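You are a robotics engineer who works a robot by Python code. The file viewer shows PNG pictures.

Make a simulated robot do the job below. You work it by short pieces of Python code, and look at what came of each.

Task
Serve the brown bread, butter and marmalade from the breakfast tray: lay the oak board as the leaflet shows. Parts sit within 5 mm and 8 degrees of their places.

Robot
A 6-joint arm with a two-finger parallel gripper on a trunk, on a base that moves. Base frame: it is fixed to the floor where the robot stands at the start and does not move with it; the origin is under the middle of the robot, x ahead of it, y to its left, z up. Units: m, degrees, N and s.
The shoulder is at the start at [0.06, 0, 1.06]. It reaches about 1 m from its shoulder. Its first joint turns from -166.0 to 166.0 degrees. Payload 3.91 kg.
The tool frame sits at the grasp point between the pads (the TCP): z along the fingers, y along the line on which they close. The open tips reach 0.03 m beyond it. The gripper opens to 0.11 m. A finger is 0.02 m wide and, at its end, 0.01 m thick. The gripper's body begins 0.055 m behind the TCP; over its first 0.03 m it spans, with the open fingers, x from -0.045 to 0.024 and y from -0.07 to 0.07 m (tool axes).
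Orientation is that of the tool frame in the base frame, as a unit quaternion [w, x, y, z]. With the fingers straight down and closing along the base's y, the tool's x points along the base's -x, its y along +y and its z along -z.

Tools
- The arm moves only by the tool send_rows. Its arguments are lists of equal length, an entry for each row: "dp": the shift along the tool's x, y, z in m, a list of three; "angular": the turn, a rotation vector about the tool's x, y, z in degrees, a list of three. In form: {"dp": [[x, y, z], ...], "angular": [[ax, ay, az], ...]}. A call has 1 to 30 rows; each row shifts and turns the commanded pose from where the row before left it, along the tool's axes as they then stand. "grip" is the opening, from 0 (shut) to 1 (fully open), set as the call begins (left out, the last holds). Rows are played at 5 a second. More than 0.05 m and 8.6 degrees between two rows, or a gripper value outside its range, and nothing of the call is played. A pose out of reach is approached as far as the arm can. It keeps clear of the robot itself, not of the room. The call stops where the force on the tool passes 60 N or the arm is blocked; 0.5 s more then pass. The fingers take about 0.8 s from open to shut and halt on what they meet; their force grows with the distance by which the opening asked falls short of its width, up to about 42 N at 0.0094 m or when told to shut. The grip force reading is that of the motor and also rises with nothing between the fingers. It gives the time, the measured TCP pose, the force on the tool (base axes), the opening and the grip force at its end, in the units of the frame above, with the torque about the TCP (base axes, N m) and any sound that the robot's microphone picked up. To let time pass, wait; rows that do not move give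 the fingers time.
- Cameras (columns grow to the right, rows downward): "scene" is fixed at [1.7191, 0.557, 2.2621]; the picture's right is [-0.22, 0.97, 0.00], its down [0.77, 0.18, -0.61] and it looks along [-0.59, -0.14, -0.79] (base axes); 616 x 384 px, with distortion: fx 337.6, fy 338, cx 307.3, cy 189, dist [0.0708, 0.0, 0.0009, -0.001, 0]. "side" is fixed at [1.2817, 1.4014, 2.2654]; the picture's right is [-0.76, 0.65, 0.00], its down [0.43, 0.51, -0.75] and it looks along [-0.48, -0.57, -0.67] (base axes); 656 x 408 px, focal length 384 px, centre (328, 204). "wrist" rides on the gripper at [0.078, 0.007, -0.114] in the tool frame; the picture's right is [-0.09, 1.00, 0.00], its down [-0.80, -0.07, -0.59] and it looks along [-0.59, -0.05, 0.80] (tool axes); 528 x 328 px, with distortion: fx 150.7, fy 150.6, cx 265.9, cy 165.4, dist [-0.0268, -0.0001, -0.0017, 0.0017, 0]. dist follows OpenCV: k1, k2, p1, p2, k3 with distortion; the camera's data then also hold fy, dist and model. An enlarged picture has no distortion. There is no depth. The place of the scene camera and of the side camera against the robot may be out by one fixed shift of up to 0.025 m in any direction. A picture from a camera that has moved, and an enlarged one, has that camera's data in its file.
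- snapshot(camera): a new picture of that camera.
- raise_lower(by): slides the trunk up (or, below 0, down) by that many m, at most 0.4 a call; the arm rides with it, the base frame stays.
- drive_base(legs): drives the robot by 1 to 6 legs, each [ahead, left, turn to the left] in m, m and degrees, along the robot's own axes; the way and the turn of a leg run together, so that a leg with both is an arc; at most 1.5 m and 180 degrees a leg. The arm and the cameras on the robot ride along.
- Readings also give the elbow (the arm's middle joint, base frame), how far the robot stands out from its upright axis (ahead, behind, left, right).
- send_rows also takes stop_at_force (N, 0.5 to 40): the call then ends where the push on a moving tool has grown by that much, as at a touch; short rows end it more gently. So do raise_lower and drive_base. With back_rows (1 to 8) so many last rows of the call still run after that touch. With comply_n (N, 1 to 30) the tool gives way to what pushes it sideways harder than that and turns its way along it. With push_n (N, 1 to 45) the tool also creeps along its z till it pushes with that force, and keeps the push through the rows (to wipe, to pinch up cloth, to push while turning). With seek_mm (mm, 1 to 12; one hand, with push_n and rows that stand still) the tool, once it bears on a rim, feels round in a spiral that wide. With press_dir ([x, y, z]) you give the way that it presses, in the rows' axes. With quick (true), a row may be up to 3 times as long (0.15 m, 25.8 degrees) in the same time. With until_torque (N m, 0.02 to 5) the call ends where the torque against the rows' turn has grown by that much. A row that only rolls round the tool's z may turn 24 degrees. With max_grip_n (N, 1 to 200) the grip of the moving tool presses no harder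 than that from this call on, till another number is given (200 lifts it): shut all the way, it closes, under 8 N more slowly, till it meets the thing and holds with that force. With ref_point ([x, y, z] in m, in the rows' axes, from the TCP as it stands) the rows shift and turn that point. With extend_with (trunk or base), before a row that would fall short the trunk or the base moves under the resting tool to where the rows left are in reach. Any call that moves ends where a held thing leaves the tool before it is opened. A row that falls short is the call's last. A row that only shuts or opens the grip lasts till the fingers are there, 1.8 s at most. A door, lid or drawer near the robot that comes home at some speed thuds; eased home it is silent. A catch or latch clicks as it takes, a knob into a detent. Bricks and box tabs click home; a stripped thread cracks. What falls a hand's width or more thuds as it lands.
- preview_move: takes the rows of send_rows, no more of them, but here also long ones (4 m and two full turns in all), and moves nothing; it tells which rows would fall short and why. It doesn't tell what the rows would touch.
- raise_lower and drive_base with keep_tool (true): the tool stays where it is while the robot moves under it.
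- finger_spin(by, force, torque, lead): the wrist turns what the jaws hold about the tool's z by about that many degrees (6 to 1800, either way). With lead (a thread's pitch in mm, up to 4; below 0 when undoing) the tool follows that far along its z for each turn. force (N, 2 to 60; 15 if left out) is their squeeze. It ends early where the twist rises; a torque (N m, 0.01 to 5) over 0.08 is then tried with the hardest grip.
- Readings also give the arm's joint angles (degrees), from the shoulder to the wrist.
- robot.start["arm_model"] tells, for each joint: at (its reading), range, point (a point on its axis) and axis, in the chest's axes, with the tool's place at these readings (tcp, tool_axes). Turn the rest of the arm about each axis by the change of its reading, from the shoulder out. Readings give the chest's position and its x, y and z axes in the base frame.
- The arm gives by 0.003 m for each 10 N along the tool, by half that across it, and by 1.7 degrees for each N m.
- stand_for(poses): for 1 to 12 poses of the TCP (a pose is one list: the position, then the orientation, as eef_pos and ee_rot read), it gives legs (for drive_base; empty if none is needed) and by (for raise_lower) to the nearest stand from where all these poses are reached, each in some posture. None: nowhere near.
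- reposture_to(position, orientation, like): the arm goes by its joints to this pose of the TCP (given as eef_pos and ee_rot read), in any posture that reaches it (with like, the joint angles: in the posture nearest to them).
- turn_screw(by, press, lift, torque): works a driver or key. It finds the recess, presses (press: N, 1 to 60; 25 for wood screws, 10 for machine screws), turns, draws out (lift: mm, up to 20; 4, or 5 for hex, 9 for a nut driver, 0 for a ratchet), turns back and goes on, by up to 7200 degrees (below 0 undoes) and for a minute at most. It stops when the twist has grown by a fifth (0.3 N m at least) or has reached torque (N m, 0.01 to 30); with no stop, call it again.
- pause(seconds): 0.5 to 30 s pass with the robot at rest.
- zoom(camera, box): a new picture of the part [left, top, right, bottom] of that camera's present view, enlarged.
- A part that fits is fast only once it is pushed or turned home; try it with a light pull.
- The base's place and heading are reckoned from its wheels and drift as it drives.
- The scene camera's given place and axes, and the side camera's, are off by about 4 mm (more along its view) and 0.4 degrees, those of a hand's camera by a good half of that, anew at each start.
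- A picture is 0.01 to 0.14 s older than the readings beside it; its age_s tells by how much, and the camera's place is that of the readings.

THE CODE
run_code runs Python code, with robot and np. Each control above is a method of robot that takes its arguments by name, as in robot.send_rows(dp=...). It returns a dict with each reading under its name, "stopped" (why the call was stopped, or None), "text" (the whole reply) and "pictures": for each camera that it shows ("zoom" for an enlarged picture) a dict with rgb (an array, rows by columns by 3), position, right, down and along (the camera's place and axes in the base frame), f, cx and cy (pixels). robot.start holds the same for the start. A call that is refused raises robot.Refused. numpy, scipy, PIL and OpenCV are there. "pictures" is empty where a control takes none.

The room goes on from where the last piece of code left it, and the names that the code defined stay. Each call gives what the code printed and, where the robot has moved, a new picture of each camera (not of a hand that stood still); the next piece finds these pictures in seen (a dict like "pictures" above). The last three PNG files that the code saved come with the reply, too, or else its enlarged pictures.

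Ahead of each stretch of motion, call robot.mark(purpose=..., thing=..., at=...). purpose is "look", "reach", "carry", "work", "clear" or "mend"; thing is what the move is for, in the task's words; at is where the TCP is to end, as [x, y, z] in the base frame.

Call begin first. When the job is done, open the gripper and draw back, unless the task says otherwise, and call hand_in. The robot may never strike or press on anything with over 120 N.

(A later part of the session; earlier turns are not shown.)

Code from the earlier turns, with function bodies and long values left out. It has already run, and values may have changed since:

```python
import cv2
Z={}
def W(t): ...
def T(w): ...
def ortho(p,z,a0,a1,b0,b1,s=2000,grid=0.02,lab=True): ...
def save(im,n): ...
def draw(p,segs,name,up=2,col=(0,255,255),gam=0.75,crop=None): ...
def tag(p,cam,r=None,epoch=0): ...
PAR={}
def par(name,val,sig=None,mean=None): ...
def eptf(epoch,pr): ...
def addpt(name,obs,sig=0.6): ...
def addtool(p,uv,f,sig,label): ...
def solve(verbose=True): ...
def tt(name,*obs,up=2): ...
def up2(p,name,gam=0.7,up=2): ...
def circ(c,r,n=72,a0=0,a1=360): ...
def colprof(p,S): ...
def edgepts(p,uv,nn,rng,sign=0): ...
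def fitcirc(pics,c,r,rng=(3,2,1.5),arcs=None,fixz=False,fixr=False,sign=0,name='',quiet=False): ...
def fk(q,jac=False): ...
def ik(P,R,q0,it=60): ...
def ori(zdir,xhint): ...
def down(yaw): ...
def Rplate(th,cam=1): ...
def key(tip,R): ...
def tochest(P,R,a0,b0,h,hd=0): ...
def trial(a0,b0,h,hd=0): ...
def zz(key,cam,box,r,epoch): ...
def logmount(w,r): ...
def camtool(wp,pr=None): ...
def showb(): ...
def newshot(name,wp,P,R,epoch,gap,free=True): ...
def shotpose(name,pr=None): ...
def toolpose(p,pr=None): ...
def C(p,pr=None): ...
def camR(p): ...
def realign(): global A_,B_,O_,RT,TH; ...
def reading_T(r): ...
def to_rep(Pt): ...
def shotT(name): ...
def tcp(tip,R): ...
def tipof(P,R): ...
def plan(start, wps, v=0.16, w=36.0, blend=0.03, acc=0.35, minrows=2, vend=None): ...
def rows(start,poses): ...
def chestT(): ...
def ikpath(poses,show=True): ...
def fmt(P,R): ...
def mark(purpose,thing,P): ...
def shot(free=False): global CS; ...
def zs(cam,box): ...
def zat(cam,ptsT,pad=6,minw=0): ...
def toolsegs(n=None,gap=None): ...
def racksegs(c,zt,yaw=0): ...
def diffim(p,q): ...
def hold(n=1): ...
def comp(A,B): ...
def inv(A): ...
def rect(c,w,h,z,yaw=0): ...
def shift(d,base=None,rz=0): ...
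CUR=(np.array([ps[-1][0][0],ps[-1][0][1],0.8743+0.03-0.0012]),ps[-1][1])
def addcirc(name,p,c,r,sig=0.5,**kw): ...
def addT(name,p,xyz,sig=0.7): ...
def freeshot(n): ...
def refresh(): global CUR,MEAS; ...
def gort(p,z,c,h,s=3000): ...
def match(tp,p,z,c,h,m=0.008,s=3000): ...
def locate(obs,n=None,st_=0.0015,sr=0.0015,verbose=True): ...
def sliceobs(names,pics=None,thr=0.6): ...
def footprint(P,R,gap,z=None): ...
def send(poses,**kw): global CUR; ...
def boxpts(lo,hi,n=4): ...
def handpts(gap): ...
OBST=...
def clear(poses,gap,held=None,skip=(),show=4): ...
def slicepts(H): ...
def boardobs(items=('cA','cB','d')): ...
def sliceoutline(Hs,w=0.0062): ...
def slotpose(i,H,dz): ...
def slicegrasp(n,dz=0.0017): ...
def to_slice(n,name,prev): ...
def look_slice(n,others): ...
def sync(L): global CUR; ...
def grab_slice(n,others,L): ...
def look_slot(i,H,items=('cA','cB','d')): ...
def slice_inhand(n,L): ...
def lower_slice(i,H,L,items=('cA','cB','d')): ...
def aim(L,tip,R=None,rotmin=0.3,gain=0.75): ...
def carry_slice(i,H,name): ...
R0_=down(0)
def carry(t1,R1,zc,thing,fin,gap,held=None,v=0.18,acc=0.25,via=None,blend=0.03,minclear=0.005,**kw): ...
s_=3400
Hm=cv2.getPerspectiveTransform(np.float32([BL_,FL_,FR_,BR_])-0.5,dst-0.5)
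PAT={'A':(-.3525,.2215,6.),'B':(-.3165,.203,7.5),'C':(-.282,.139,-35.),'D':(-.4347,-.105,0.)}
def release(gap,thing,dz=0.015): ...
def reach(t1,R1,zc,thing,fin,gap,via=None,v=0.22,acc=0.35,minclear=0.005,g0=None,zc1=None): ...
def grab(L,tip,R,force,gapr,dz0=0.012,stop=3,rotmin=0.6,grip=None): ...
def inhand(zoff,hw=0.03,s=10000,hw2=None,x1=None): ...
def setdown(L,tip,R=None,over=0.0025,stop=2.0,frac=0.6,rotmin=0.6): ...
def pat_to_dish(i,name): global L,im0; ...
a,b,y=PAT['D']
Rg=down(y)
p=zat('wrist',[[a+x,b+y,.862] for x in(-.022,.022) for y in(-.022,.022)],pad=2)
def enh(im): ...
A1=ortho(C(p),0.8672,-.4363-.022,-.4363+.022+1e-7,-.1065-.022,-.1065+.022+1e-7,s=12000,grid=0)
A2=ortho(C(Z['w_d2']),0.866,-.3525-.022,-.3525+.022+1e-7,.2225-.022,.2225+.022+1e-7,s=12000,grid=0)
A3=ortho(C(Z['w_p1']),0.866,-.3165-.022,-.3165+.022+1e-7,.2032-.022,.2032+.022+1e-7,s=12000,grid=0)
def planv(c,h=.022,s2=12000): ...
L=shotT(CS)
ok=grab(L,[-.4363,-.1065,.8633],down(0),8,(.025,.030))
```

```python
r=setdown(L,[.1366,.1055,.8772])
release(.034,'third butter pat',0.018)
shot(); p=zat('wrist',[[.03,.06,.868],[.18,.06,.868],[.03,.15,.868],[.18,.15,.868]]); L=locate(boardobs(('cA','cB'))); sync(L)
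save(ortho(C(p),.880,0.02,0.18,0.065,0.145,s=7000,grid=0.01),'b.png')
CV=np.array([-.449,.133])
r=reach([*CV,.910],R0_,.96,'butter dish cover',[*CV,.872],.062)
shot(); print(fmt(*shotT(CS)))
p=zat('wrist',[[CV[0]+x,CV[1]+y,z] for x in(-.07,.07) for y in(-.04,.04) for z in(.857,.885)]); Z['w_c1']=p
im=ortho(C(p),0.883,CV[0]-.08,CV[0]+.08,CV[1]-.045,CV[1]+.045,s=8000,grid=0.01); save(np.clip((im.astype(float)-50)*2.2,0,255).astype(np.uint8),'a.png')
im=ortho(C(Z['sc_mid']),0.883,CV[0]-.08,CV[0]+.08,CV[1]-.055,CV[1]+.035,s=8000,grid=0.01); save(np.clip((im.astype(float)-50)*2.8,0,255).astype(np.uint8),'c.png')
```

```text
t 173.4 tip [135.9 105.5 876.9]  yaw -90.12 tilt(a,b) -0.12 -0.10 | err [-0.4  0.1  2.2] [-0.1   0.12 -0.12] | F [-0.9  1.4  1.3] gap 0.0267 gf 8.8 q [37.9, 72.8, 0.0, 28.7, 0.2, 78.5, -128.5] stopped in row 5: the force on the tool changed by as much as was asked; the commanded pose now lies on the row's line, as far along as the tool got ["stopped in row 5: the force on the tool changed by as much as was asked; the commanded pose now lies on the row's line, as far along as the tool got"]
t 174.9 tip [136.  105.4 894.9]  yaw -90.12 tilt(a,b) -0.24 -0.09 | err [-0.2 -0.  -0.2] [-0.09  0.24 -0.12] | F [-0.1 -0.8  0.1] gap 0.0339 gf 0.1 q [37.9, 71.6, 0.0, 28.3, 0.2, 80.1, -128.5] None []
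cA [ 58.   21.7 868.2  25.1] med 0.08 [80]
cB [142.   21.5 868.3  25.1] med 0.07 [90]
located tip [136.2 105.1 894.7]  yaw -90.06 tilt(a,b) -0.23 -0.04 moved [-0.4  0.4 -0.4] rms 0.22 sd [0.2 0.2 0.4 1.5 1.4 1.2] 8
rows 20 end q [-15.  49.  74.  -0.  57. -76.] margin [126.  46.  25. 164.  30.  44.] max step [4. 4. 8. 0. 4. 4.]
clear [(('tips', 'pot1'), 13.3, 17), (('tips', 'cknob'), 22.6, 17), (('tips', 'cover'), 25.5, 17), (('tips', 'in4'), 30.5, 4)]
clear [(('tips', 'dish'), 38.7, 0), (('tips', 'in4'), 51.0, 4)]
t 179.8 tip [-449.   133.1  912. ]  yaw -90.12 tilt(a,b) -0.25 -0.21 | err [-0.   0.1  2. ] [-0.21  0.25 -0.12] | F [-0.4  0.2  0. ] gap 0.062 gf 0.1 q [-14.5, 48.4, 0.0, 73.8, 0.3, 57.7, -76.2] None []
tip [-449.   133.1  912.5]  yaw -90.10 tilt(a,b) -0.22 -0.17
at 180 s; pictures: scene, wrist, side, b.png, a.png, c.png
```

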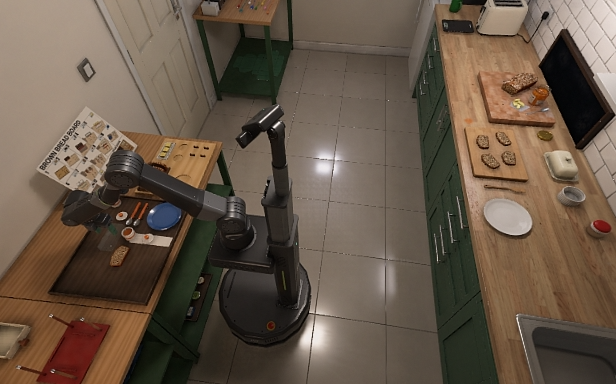

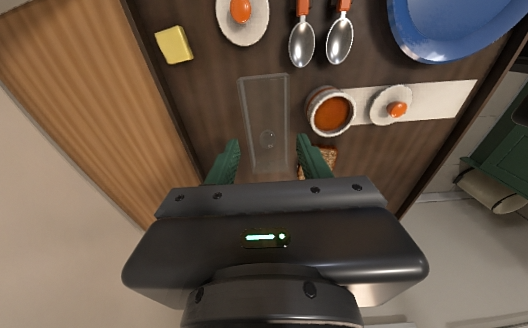

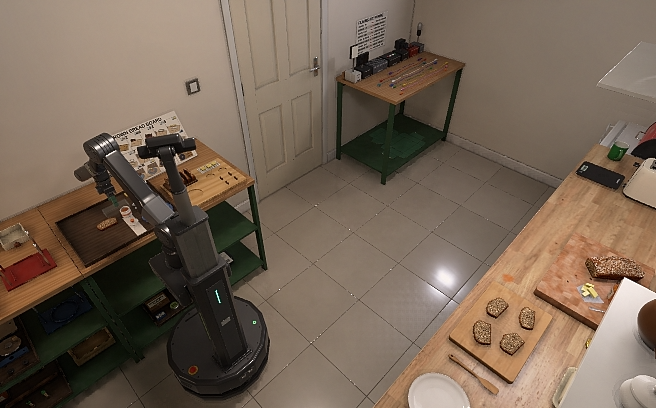

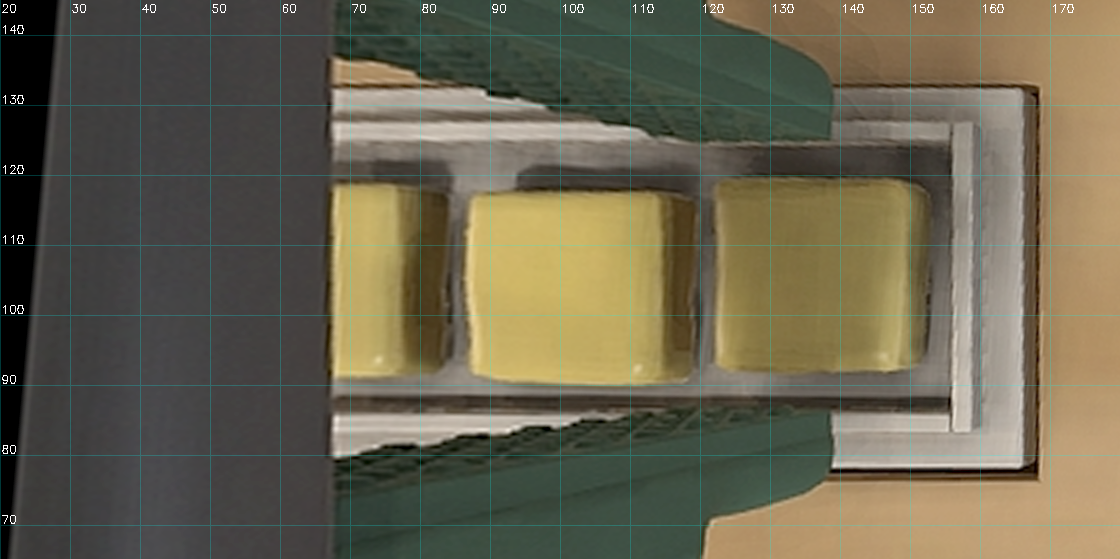

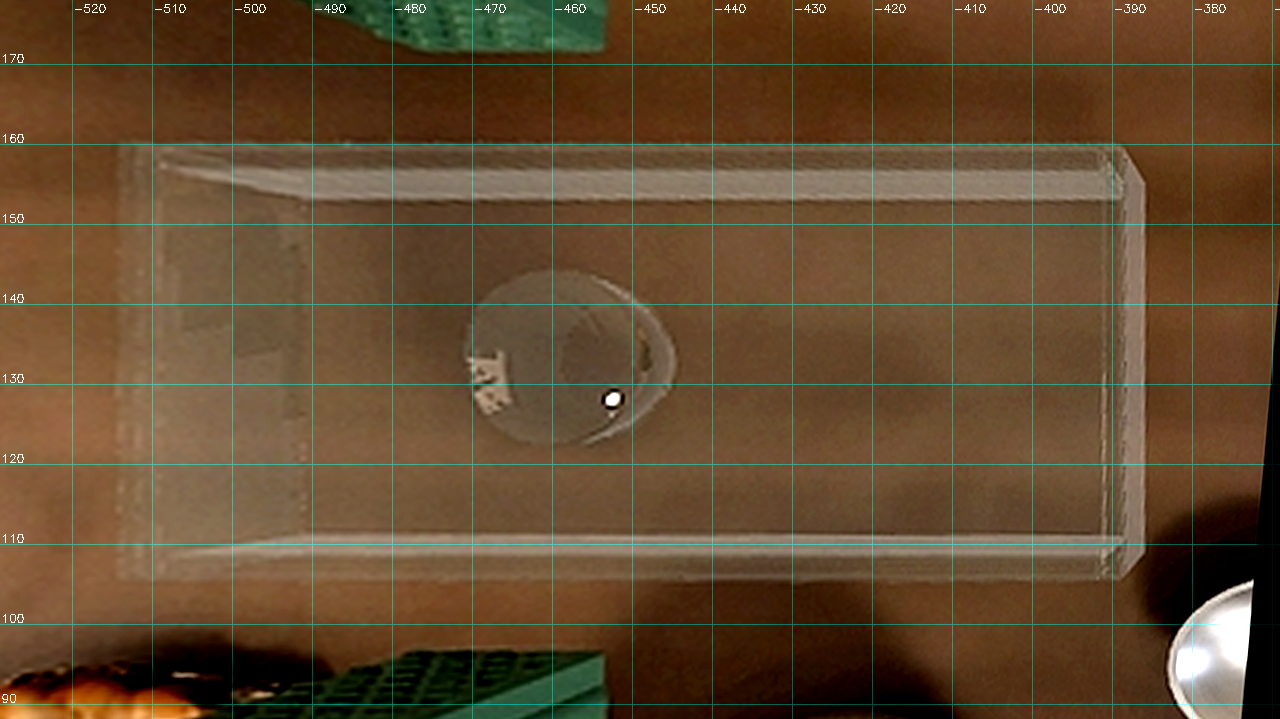

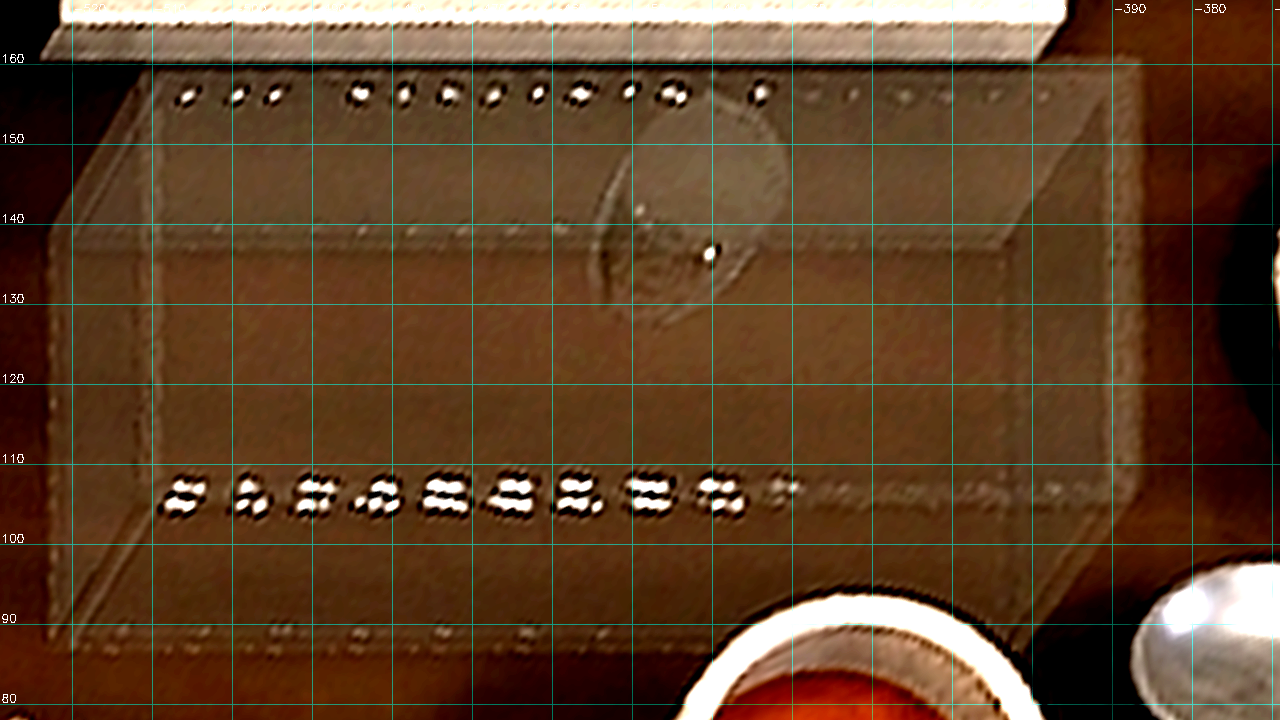

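```python
L=shotT(CS)
ok=grab(L,[-.4504,.1328,.872],down(0),15,(.051,.057)); print(ok)
def enh2(im,lo=50,k=2.2): return np.clip((im.astype(float)-lo)*k,0,255).astype(np.uint8)
shot(); LG=shotT(CS); print(fmt(*LG)); sync(LG)
im0=inhand(.8838-tipof(*LG)[2],hw=.055,x1=.075,hw2=.035,s=8000)
zc_=.8838-tipof(*LG)[2]
if ok:
    OBST.pop('cover'); OBST.pop('cknob')
    r=carry([.0994-.0005,.1059,.9025],R0_,.975,'butter dish cover',[.0994,.1059,.886],.054,boxpts([-.0625,-.027,.018],[.0625,.027,.046]),v=0.19,acc=0.28,minclear=0.003)
    shot(); L=locate(boardobs(('cA','cB'))); print('cmd',fmt(*CUR))
    save(np.vstack([enh2(im0),inhand(zc_,hw=.055,x1=.075,hw2=.035,s=8000)]),'a.png')
    p=zat('wrist',[[.04,.06,.868],[.18,.06,.868],[.04,.15,.868],[.18,.15,.868]]); Z['w_c2']=p
    save(ortho(C(p),.876,0.04,0.18,0.065,0.145,s=8000,grid=0.01),'b.png')
```

```text
t 182.2 tip [-450.5  133.2  871.4]  yaw -90.12 tilt(a,b) -0.13 -0.22 | err [-0.4  0.3 -0.6] [-0.22  0.13 -0.12] | F [0.5 0.4 0.2] gap 0.062 gf 0.1 q [-14.5, 52.2, 0.0, 74.8, 0.3, 53.0, -76.3] None []
t 183.4 tip [-450.9  133.1  871.8]  yaw -90.12 tilt(a,b) -0.12 -0.10 | err [-0.8  0.3 -0.2] [-0.1   0.12 -0.12] | F [0.  0.3 2.3] gap 0.0542 gf 13.0 q [-14.6, 52.1, 0.0, 74.8, 0.3, 53.0, -76.2] None ['mean force: [-0.33, -0.03, 0.83]']
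True
tip [-450.4  132.9  871.5]  yaw -90.10 tilt(a,b) -0.11 -0.04
rows 23 end q [  36.   67.   37.    0.   76. -126.] margin [128.  51.  32. 164.  33.  46.] max step [4. 3. 6. 0. 4. 4.]
clear [(('held', 'dish'), 5.5, 19), (('held', 'board'), 18.3, 19), (('tips', 'dish'), 21.0, 19), (('held', 'in4'), 30.0, 10)]
t 188.9 tip [ 98.3 107.4 900.2]  yaw -90.12 tilt(a,b) -0.24 -0.09 | err [-0.6  1.5 -2.3] [-0.09  0.24 -0.12] | F [ 0.5  0.5 -1.1] gap 0.0542 gf 13.3 q [35.5, 67.2, 0.0, 36.7, 0.2, 76.0, -126.1] None []
cA [ 56.5  22.5 868.2  25.1] med 0.1 [86]
cB [140.5  22.6 868.3  25.1] med 0.08 [90]
located tip [ 99.9 106.9 900.2]  yaw -90.08 tilt(a,b) -0.26 -0.06 moved [ 1.1 -0.6 -0.5] rms 0.2 sd [0.2 0.2 0.4 1.5 1.5 1.2] 8
cmd tip [ 98.9 105.9 902.5]  yaw -90.00 tilt(a,b) 0.00 0.00
at 189 s; pictures: scene, wrist, side, a.png, b.png
```

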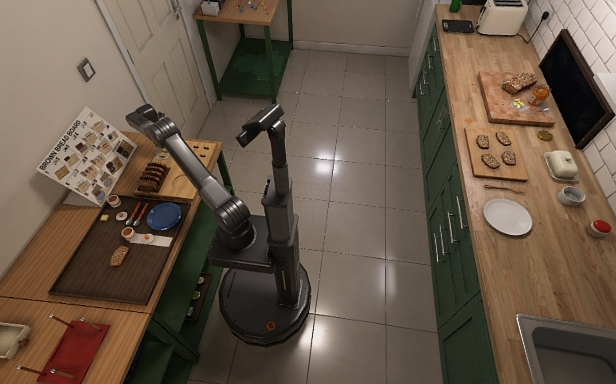

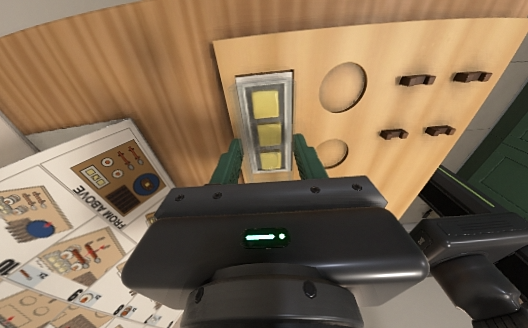

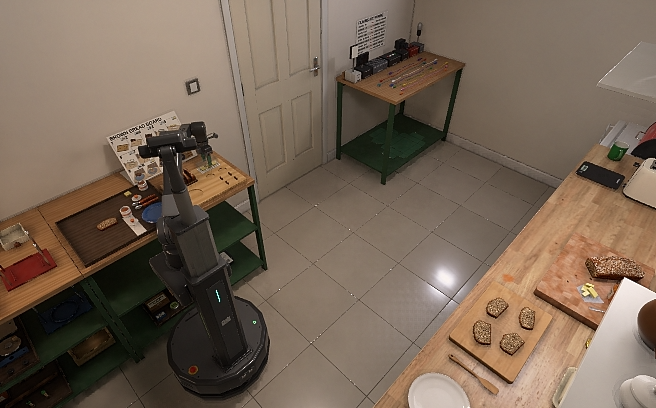

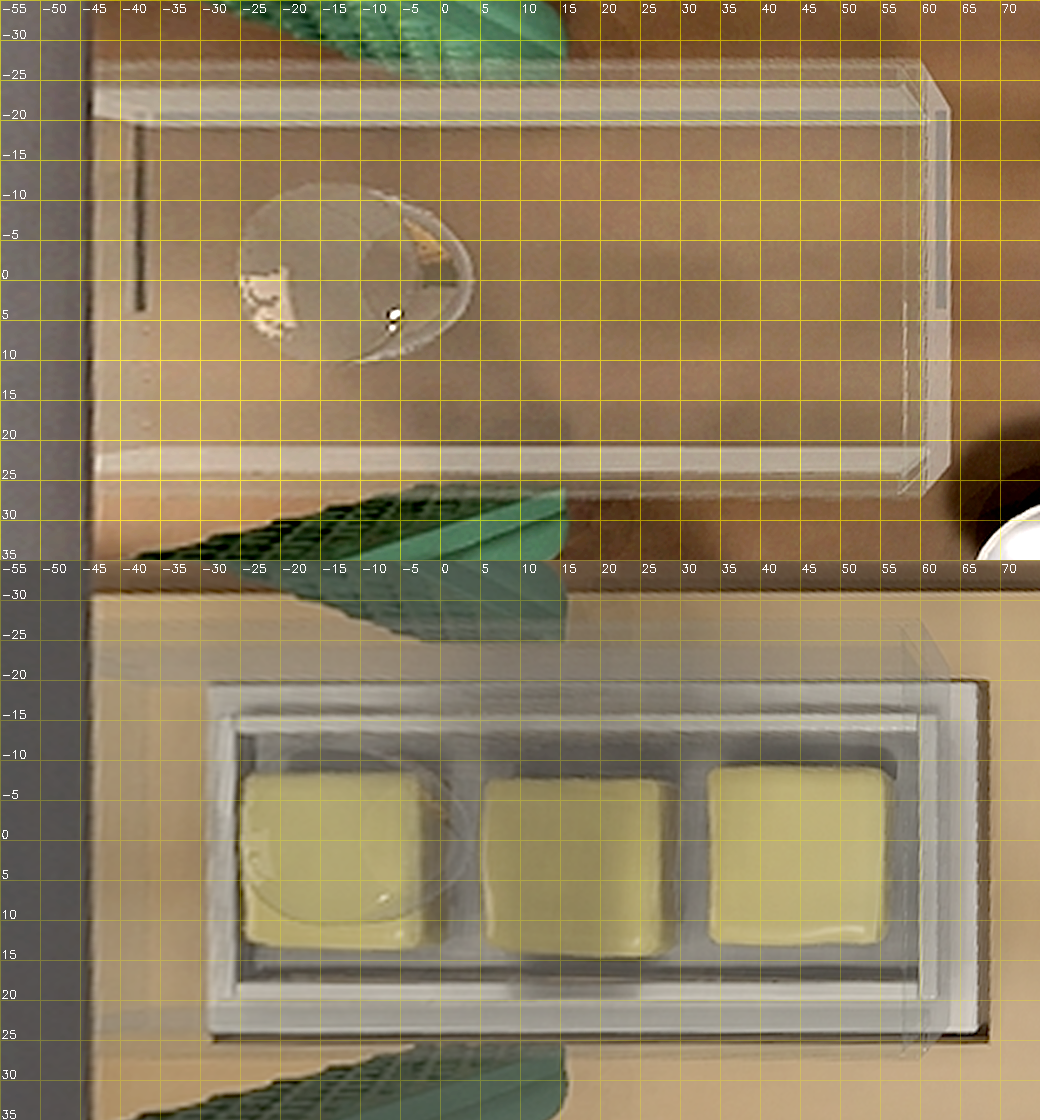

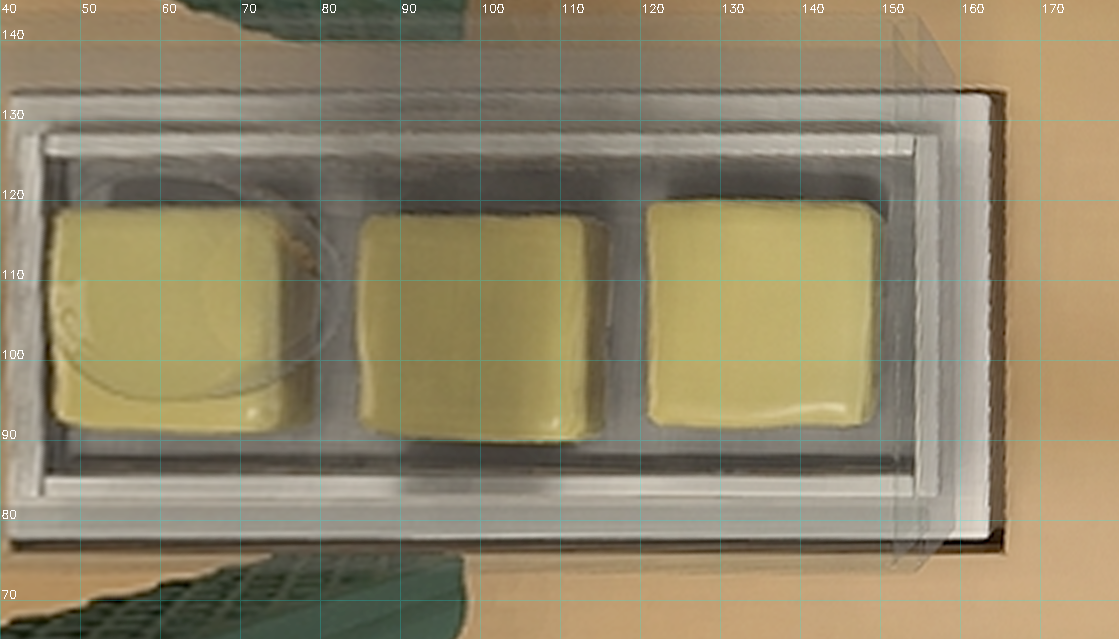

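```python
def twostep(L,goal,zmid,zend,items,tol=0.0007,stop=2.5,R=None):
    sync(L); e=aim(L,[goal[0],goal[1],zmid],R,rotmin=0.6,gain=0.8)
    r=send(plan(CUR,[e],v=0.025,acc=0.12))
    shot(); L=locate(boardobs(items)); sync(L); d=np.array(goal[:2])-tipof(*L)[:2]; print('to go',(d*1000).round(1))
    if np.abs(d).max()>0.002: return L,False
    d=d*0.8 if np.abs(d).max()>0.0004 else d*0; h=tipof(*L)[2]-zend
    r=send(plan(CUR,[shift([*d,-.0008]),shift([*d,-h-.0025])],v=0.012,acc=0.1,blend=0.0005),stop_at_force=stop)
    shot(); L=locate(boardobs(items)); sync(L); print('z above expected',round((tipof(*L)[2]-zend)*1000,1))
    return L,abs(tipof(*L)[2]-zend)<0.002
L,ok=twostep(L,[.1010,.1055],.8932,.8855,('cA','cB')); print(ok)
p=zat('wrist',[[.04,.06,.868],[.18,.06,.868],[.04,.15,.868],[.18,.15,.868]])
save(ortho(C(p),.873,0.04,0.18,0.065,0.145,s=8000,grid=0.01),'b.png')
p=zat('side',[[.02,.0,.868],[.19,.15,.92],[.19,.0,.868],[.02,.15,.868]],minw=80); up2(p,'a.png')
```

```text
t 189.8 tip [ 99.3 105.4 893.6]  yaw -90.12 tilt(a,b) -0.24 -0.09 | err [-1.5 -0.3  0.4] [-0.09  0.24 -0.12] | F [ 0.   0.3 -2. ] gap 0.0542 gf 13.2 q [35.6, 67.5, 0.0, 37.3, 0.2, 75.2, -126.2] None []
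cA [ 57.3  22.  868.2  25.1] med 0.07 [85]
cB [141.2  22.1 868.3  25.1] med 0.08 [90]
located tip [ 99.7 105.5 893.7]  yaw -90.06 tilt(a,b) -0.23 -0.02 moved [ 0.5  0.  -0.2] rms 0.18 sd [0.2 0.2 0.4 1.5 1.4 1.2] 8
to go [ 1.3 -0. ]
t 191.7 tip [102.6 105.  884.2]  yaw -90.12 tilt(a,b) -0.12 -0.10 | err [ 1.8 -0.6  1.2] [-0.1   0.12 -0.12] | F [-1.4  0.5  0.7] gap 0.0542 gf 13.1 q [35.8, 68.3, 0.0, 37.1, 0.2, 74.6, -126.4] stopped in row 6: the force on the tool changed by as much as was asked; the commanded pose now lies on the row's line, as far along as the tool got ["stopped in row 6: the force on the tool changed by as much as was asked; the commanded pose now lies on the row's line, as far along as the tool got"]
cA [ 58.   23.3 868.2  24.9] med 0.08 [89]
cB [141.5  23.3 868.3  25. ] med 0.06 [90]
located tip [102.2 104.8 885.4]  yaw -90.09 tilt(a,b) -0.15 -0.04 moved [ 0.4 -0.9  0.5] rms 0.17 sd [0.2 0.2 0.3 1.5 1.4 1.2] 8
z above expected -0.1
True
at 192 s; pictures: scene, wrist, side, b.png, a.png
```

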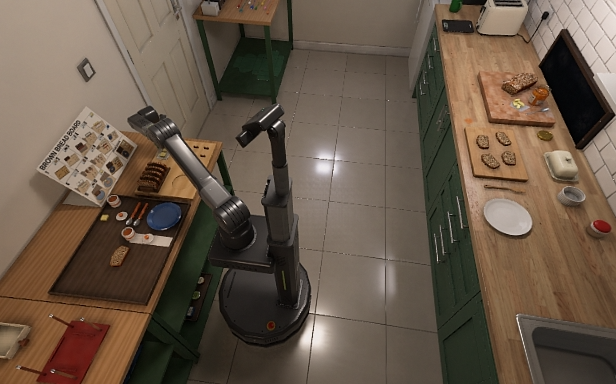

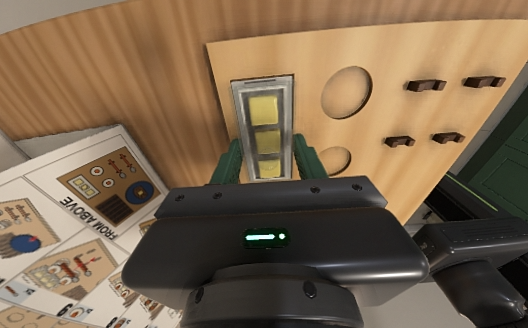

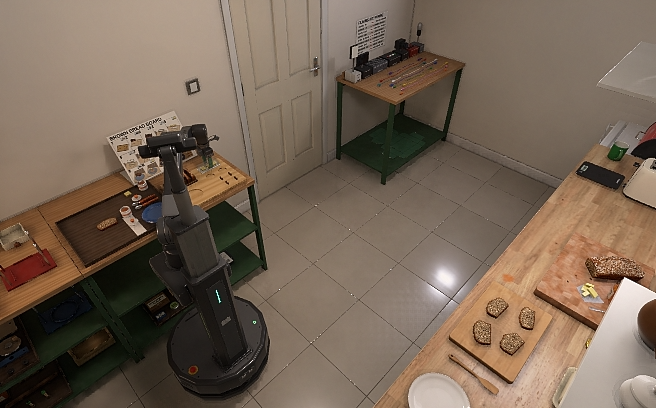

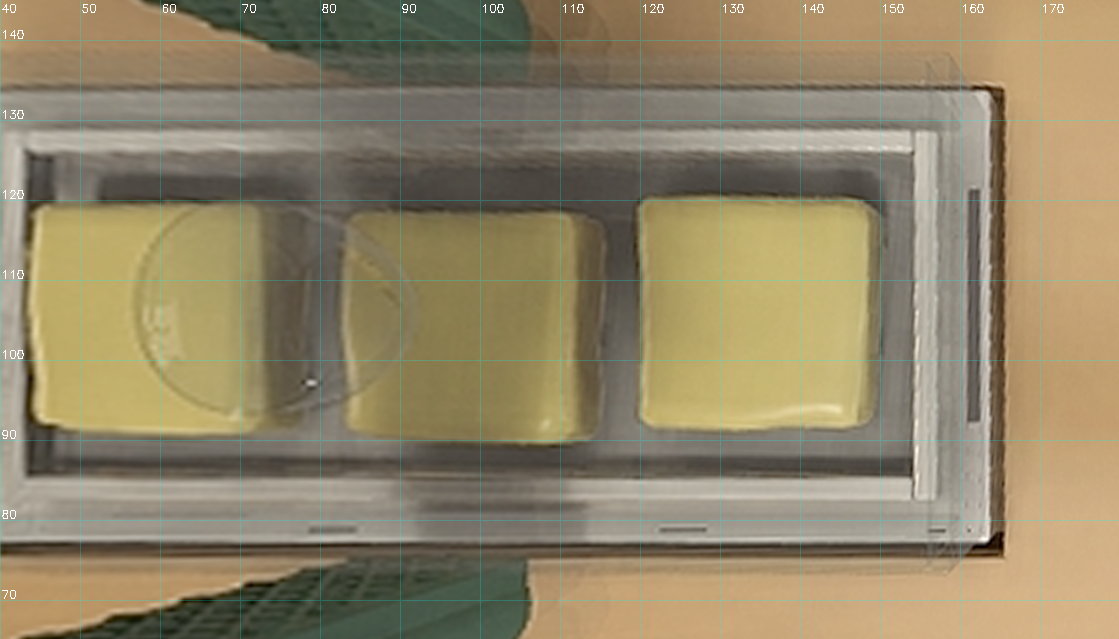

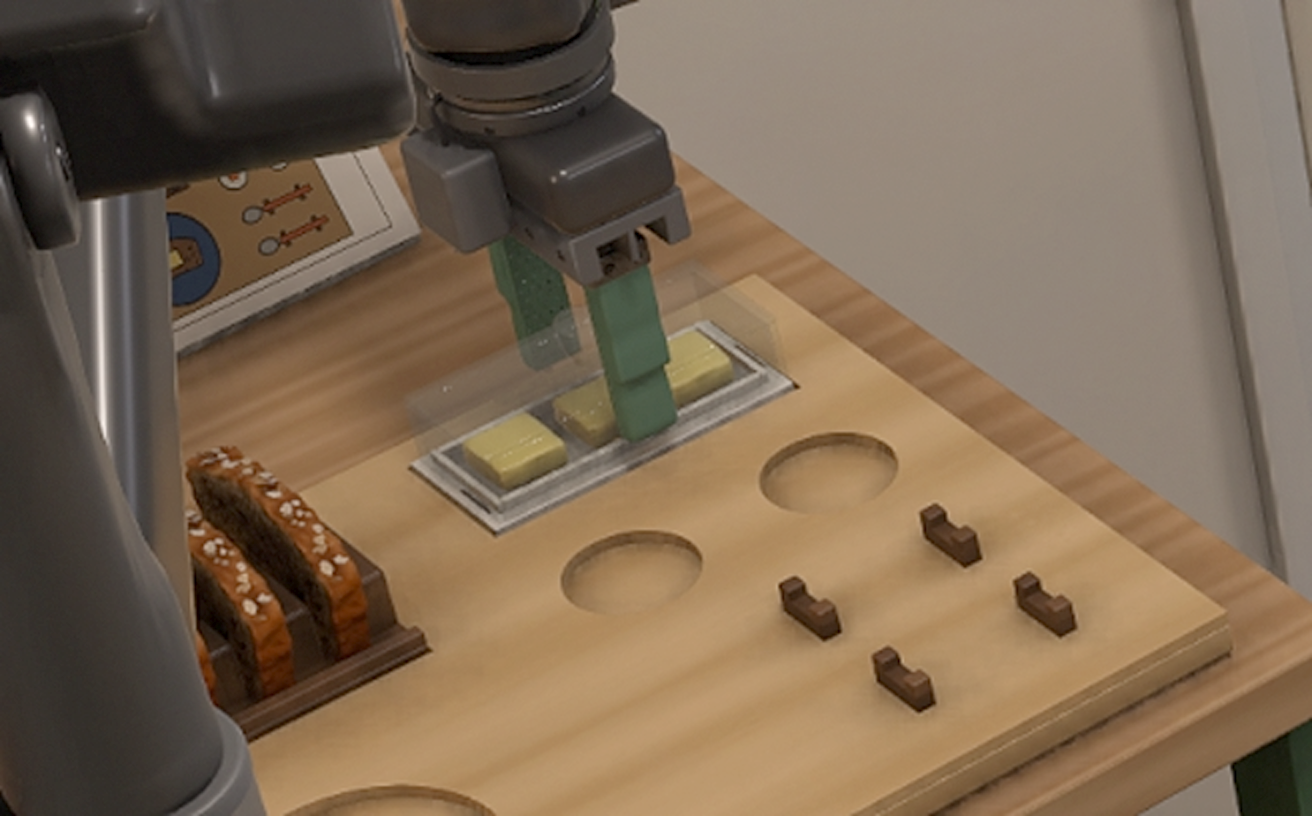

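```python
release(.061,'butter dish cover',0.02)
OBST['dish']=(.036,.164,.076,.134,.899); OBST['cknob']=(.088,.111,.094,.117,.914)
P1=T(PAR['pot1']); P2=T(PAR['pot2'])
r=reach([P1[0],P1[1],.912],R0_,.96,'first marmalade pot',[P1[0],P1[1],.877],.057,minclear=0.0)
def zcirc(c,rr,**kw):
    p=zat('wrist',[[c[0]+x*rr,c[1]+y*rr,c[2]] for x in(-1.4,1.4) for y in(-1.4,1.4)],pad=4); px=p['f']/np.linalg.norm(W(c)-C(p)['position'])
    x=fitcirc([p],c,rr,rng=(.0025*px,.0012*px,.0006*px),fixz=True,**kw); return x,p
shot(); L=shotT(CS); print(fmt(*L))
x,p=zcirc(P1,.024,name='pot rim',arcs=[(100,260)]); x2,p=zcirc(P1,.0203,name='pot inner')
draw(C(p),[circ(x[:3],x[3]),circ(x2[:3],x2[3])],'a.png')
```

```text
t 194.2 tip [101.7 105.5 904.2]  yaw -90.12 tilt(a,b) -0.12 0.01 | err [-0.5  0.8 -1.3] [ 0.01  0.12 -0.12] | F [-0.   0.4  0.6] gap 0.0623 gf 0.0 q [35.7, 66.9, 0.0, 36.7, 0.1, 76.3, -126.3] None []
rows 18 end q [-15.  41.  89.  -0.  50. -76.] margin [128.  51.  33. 164.  35.  46.] max step [5. 4. 8. 0. 4. 5.]
clear [(('tips', 'pot1'), 13.1, 15), (('tips', 'in4'), 30.5, 3), (('tips', 'in3'), 30.5, 4), (('tips', 'in1'), 30.5, 5)]
clear [(('tips', 'cknob'), 25.9, 0), (('tips', 'in4'), 30.5, 4)]
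t 198.8 tip [-429.    58.6  914.2]  yaw -90.12 tilt(a,b) -0.02 -0.22 | err [-0.2 -0.8  2.2] [-0.22  0.02 -0.12] | F [-0.8 -1.2  0.1] gap 0.057 gf 0.0 q [-14.3, 41.1, 0.0, 88.6, 0.2, 50.3, -76.4] None []
tip [-428.4   58.8  913.3]  yaw -90.05 tilt(a,b) -0.06 -0.15
pot rim [-429.6   59.5  898.3   23.9] med 0.04 [90]
pot inner [-429.6   59.6  898.3   20.4] med 0.08 [90]
at 199 s; pictures: scene, wrist, side, a.png
```

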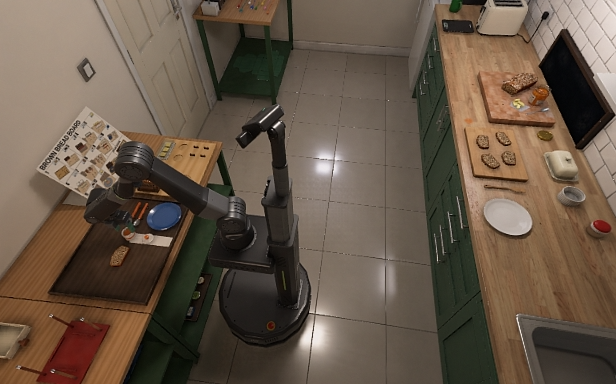

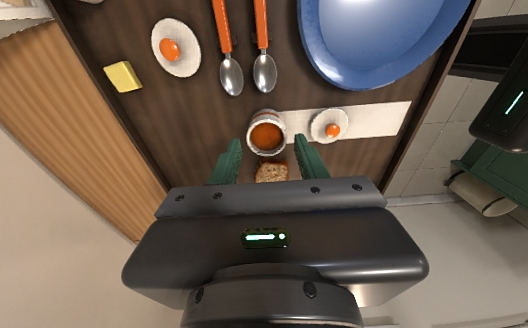

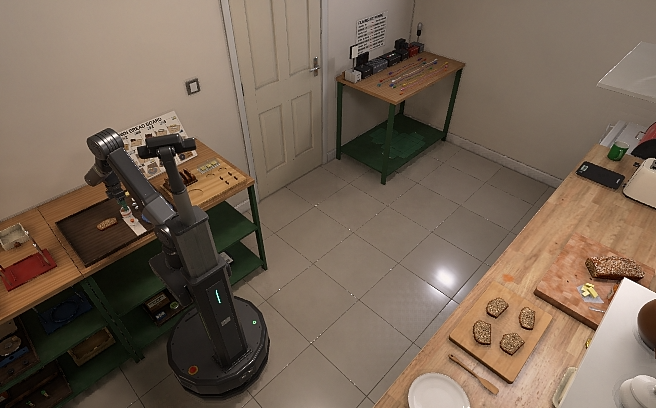

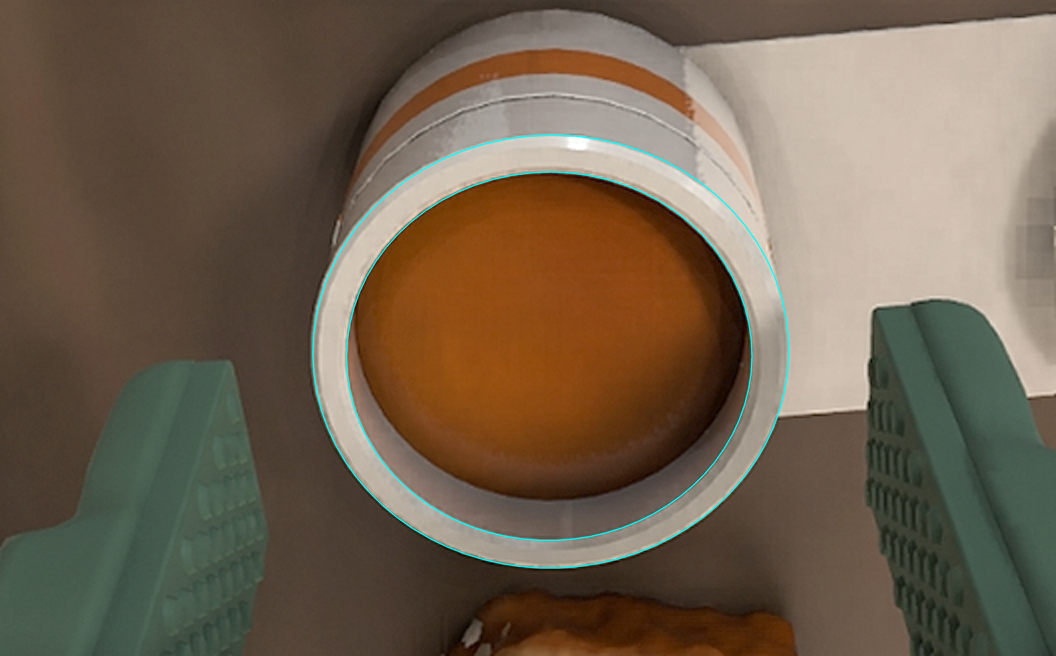

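```python
def pot_inhand(zoff):
    t=tipof(*shotT(CS)); x,p=zcirc([t[0],t[1],t[2]+zoff],.0204,name='held inner'); 
    R=shotT(CS)[1]; off=x[:3]-t; bottom=x[:3]+R[:,2]*0.041
    print('offset',(off*1000).round(1),'bottom',(bottom*1000).round(1)); return bottom,p,x
def pot_carry(c,key,name):
    global L,zo,bot
    shot(); LG=shotT(CS); sync(LG); zo=.898-tipof(*LG)[2]; print(fmt(*LG)); b0,_,_=pot_inhand(zo); off=b0-tipof(*LG); OBST.pop(key)
    held=boxpts([-.024,-.024,.009],[.024,.024,.051])
    r=carry([c[0]-off[0]-.001,c[1]-off[1],.8775-off[2]],R0_,.98,name,[c[0],c[1],.8632-off[2]],.048,held,v=0.16,acc=0.22,minclear=0.003)
    shot(); L=shotT(CS); print(fmt(*L))
ok=grab(L,[-.4296,.0595,.877],R0_,15,(.045,.051)); print(ok)
cA=T(PAR['cA']); cB=T(PAR['cB'])
if ok:
    pot_carry(cB,'pot1','first marmalade pot')
    def pot_look(c):
        bot,p,x=pot_inhand(zo); xr,p2=zcirc(c,.0251,name='recess',arcs=[(-65,65)],fixr=True)
        p3=zat('wrist',[[c[0]+x_,c[1]+y_,z_] for x_ in(-.035,.04) for y_ in(-.04,.04) for z_ in(.868,bot[2]+.041)])
        draw(C(p3),[circ(x[:3],x[3]),circ(xr[:3],xr[3]),circ(bot,.024)],'a.png'); d=xr[:2]-bot[:2]; print('to go',(d*1000).round(1),'bottom z',round(bot[2]*1000,1)); return d,bot
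    d,bot=pot_look(cB); x,p=zcirc(cA,.0251,name='cA')
```

```text
t 201.1 tip [-429.    58.7  875.9]  yaw -90.12 tilt(a,b) -0.02 -0.22 | err [ 0.2 -0.6 -1.1] [-0.22  0.02 -0.12] | F [ 0.2 -0.5  0.3] gap 0.057 gf 0.0 q [-14.4, 44.9, 0.0, 89.6, 0.2, 45.5, -76.3] None []
t 202.5 tip [-430.1   59.3  875.8]  yaw -90.12 tilt(a,b) -0.12 -0.10 | err [-0.8  0.  -1.2] [-0.1   0.12 -0.12] | F [ 0.2 -0.7  1.4] gap 0.0476 gf 12.4 q [-14.5, 44.9, 0.0, 89.5, 0.1, 45.4, -76.2] None ['mean force: [-0.35, 0.08, 0.13]']
True
tip [-430.    59.6  876. ]  yaw -90.08 tilt(a,b) -0.09 -0.00
held inner [-429.7   59.8  898.    20.3] med 0.05 [90]
offset [ 0.3  0.1 22. ] bottom [-429.8   59.8  857. ]
rows 28 end q [  43.   63.   46.    0.   71. -133.] margin [121.  55.  41. 164.  37.  39.] max step [4. 3. 5. 0. 4. 4.]
clear [(('held', 'board'), 7.3, 24), (('tips', 'dish'), 20.2, 24), (('tips', 'rests'), 21.8, 24), (('held', 'table'), 24.5, 24)]
t 209.1 tip [139.8  21.4 895.4]  yaw -90.12 tilt(a,b) -0.12 0.01 | err [-0.7 -0.6 -1.1] [ 0.01  0.12 -0.12] | F [ 0.2 -0.5 -0.8] gap 0.0476 gf 11.8 q [42.5, 63.0, 0.0, 46.8, 0.1, 70.2, -133.2] None []
tip [140.2  21.2 895.6]  yaw -90.08 tilt(a,b) -0.13 0.03
held inner [140.5  21.3 917.6  20.3] med 0.05 [90]
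offset [ 0.3  0.1 22. ] bottom [140.4  21.3 876.6]
recess [140.9  21.8 868.3  25.1] med 0.03 [90]
to go [0.6 0.5] bottom z 876.6
cA [ 57.3  21.9 868.2  24.9] med 0.19 [78]
at 209 s; pictures: scene, wrist, side, a.png
```

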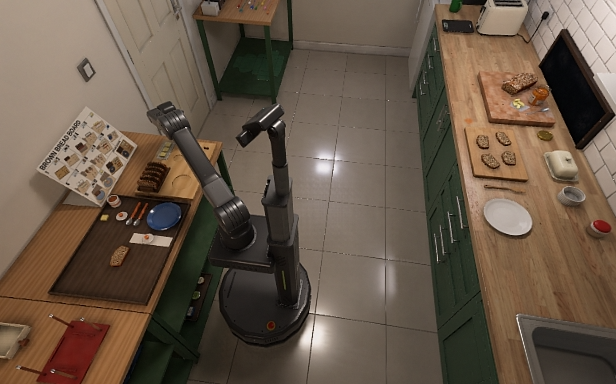

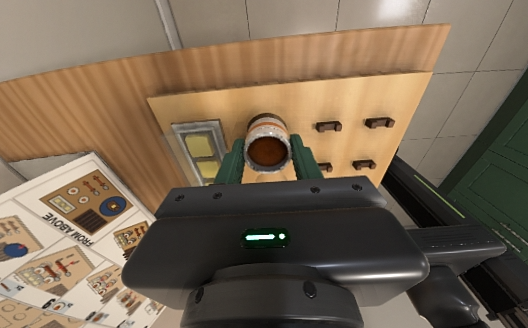

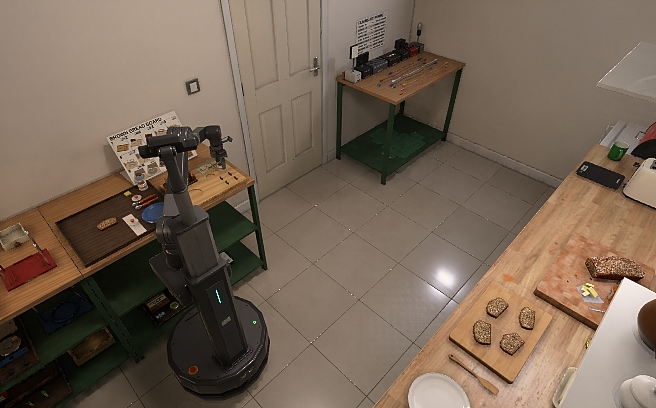

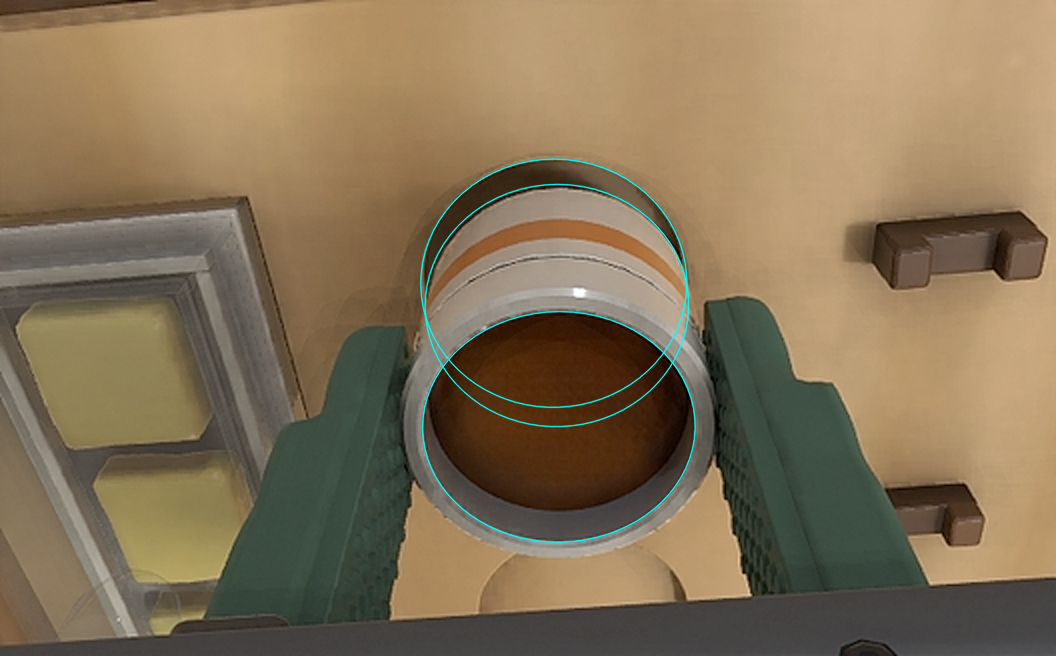

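```python
def lower_rel(d,h,over=0.0025,stop=2.5,lat=0.4,gain=0.8):
    d=np.array(d[:2])*gain
    return send(plan(CUR,[shift([*d,-h*lat]),shift([*d,-h-over])],v=0.018,acc=0.1,blend=0.0015),stop_at_force=stop)
sync(L); r=lower_rel(d,bot[2]-.8632)
shot(); L=shotT(CS); sync(L); d,bot=pot_look(cB)
if bot[2]<.8652:
    release(.057,'first marmalade pot',0.028)
    shot(); x,p=zcirc([cB[0],cB[1],.9042],.0204,name='pot placed'); up2(p,'b.png')
    OBST['potB']=(cB[0]-.024,cB[0]+.024,cB[1]-.024,cB[1]+.024,.9045)
    r=reach([P2[0],P2[1],.912],R0_,.965,'second marmalade pot',[P2[0],P2[1],.877],.057,minclear=0.0)
    shot(); L=shotT(CS); print(fmt(*L)); x2,p=zcirc(P2+[0,0,.0006],.0204,name='pot inner'); draw(C(p),[circ(x2[:3],x2[3])],'c.png')
```

```text
t 210.9 tip [139.5  21.5 882.7]  yaw -90.12 tilt(a,b) -0.21 0.25 | err [-1.1 -0.1  3. ] [ 0.25  0.21 -0.12] | F [0.  0.1 0.6] gap 0.0476 gf 12.1 q [42.6, 63.9, 0.0, 47.0, 0.2, 69.0, -133.3] stopped in row 6: the force on the tool changed by as much as was asked; the commanded pose now lies on the row's line, as far along as the tool got ["stopped in row 6: the force on the tool changed by as much as was asked; the commanded pose now lies on the row's line, as far along as the tool got"]
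held inner [141.   21.6 904.6  20.3] med 0.03 [90]
offset [ 0.2  0.1 22. ] bottom [140.9  21.8 863.6]
recess [141.5  21.9 868.3  25.1] med 0.05 [78]
to go [0.6 0.1] bottom z 863.6
t 212.5 tip [139.8  21.6 908.4]  yaw -90.12 tilt(a,b) -0.22 0.14 | err [-1.   0.  -2.2] [ 0.14  0.22 -0.12] | F [-0.5 -0.4 -0.3] gap 0.0566 gf 0.1 q [42.5, 62.0, 0.0, 46.2, 0.2, 71.7, -133.2] None []
pot placed [140.6  22.1 904.2  20.3] med 0.02 [90]
rows 16 end q [  3.  58.  55.  -0.  67. -94.] margin [122.  56.  43. 164.  39.  39.] max step [4. 2. 4. 0. 2. 4.]
clear [(('tips', 'pot2'), 13.1, 13), (('tips', 'in4'), 35.5, 4), (('tips', 'in3'), 35.5, 5), (('tips', 'in2'), 35.5, 6)]
clear [(('tips', 'potB'), 33.0, 0), (('tips', 'dish'), 41.6, 0)]
t 216.6 tip [-266.1  212.6  913.7]  yaw -90.12 tilt(a,b) -0.22 0.14 | err [-1.1  1.2  1.7] [ 0.14  0.22 -0.12] | F [-0.1  0.7 -0.4] gap 0.0566 gf 0.0 q [3.3, 57.6, 0.0, 54.8, 0.2, 67.4, -94.0] None []
tip [-265.8  212.7  913.7]  yaw -90.06 tilt(a,b) -0.14 0.14
pot inner [-265.4  212.3  898.    20.4] med 0.01 [90]
at 217 s; pictures: scene, wrist, side, a.png, b.png, c.png
```

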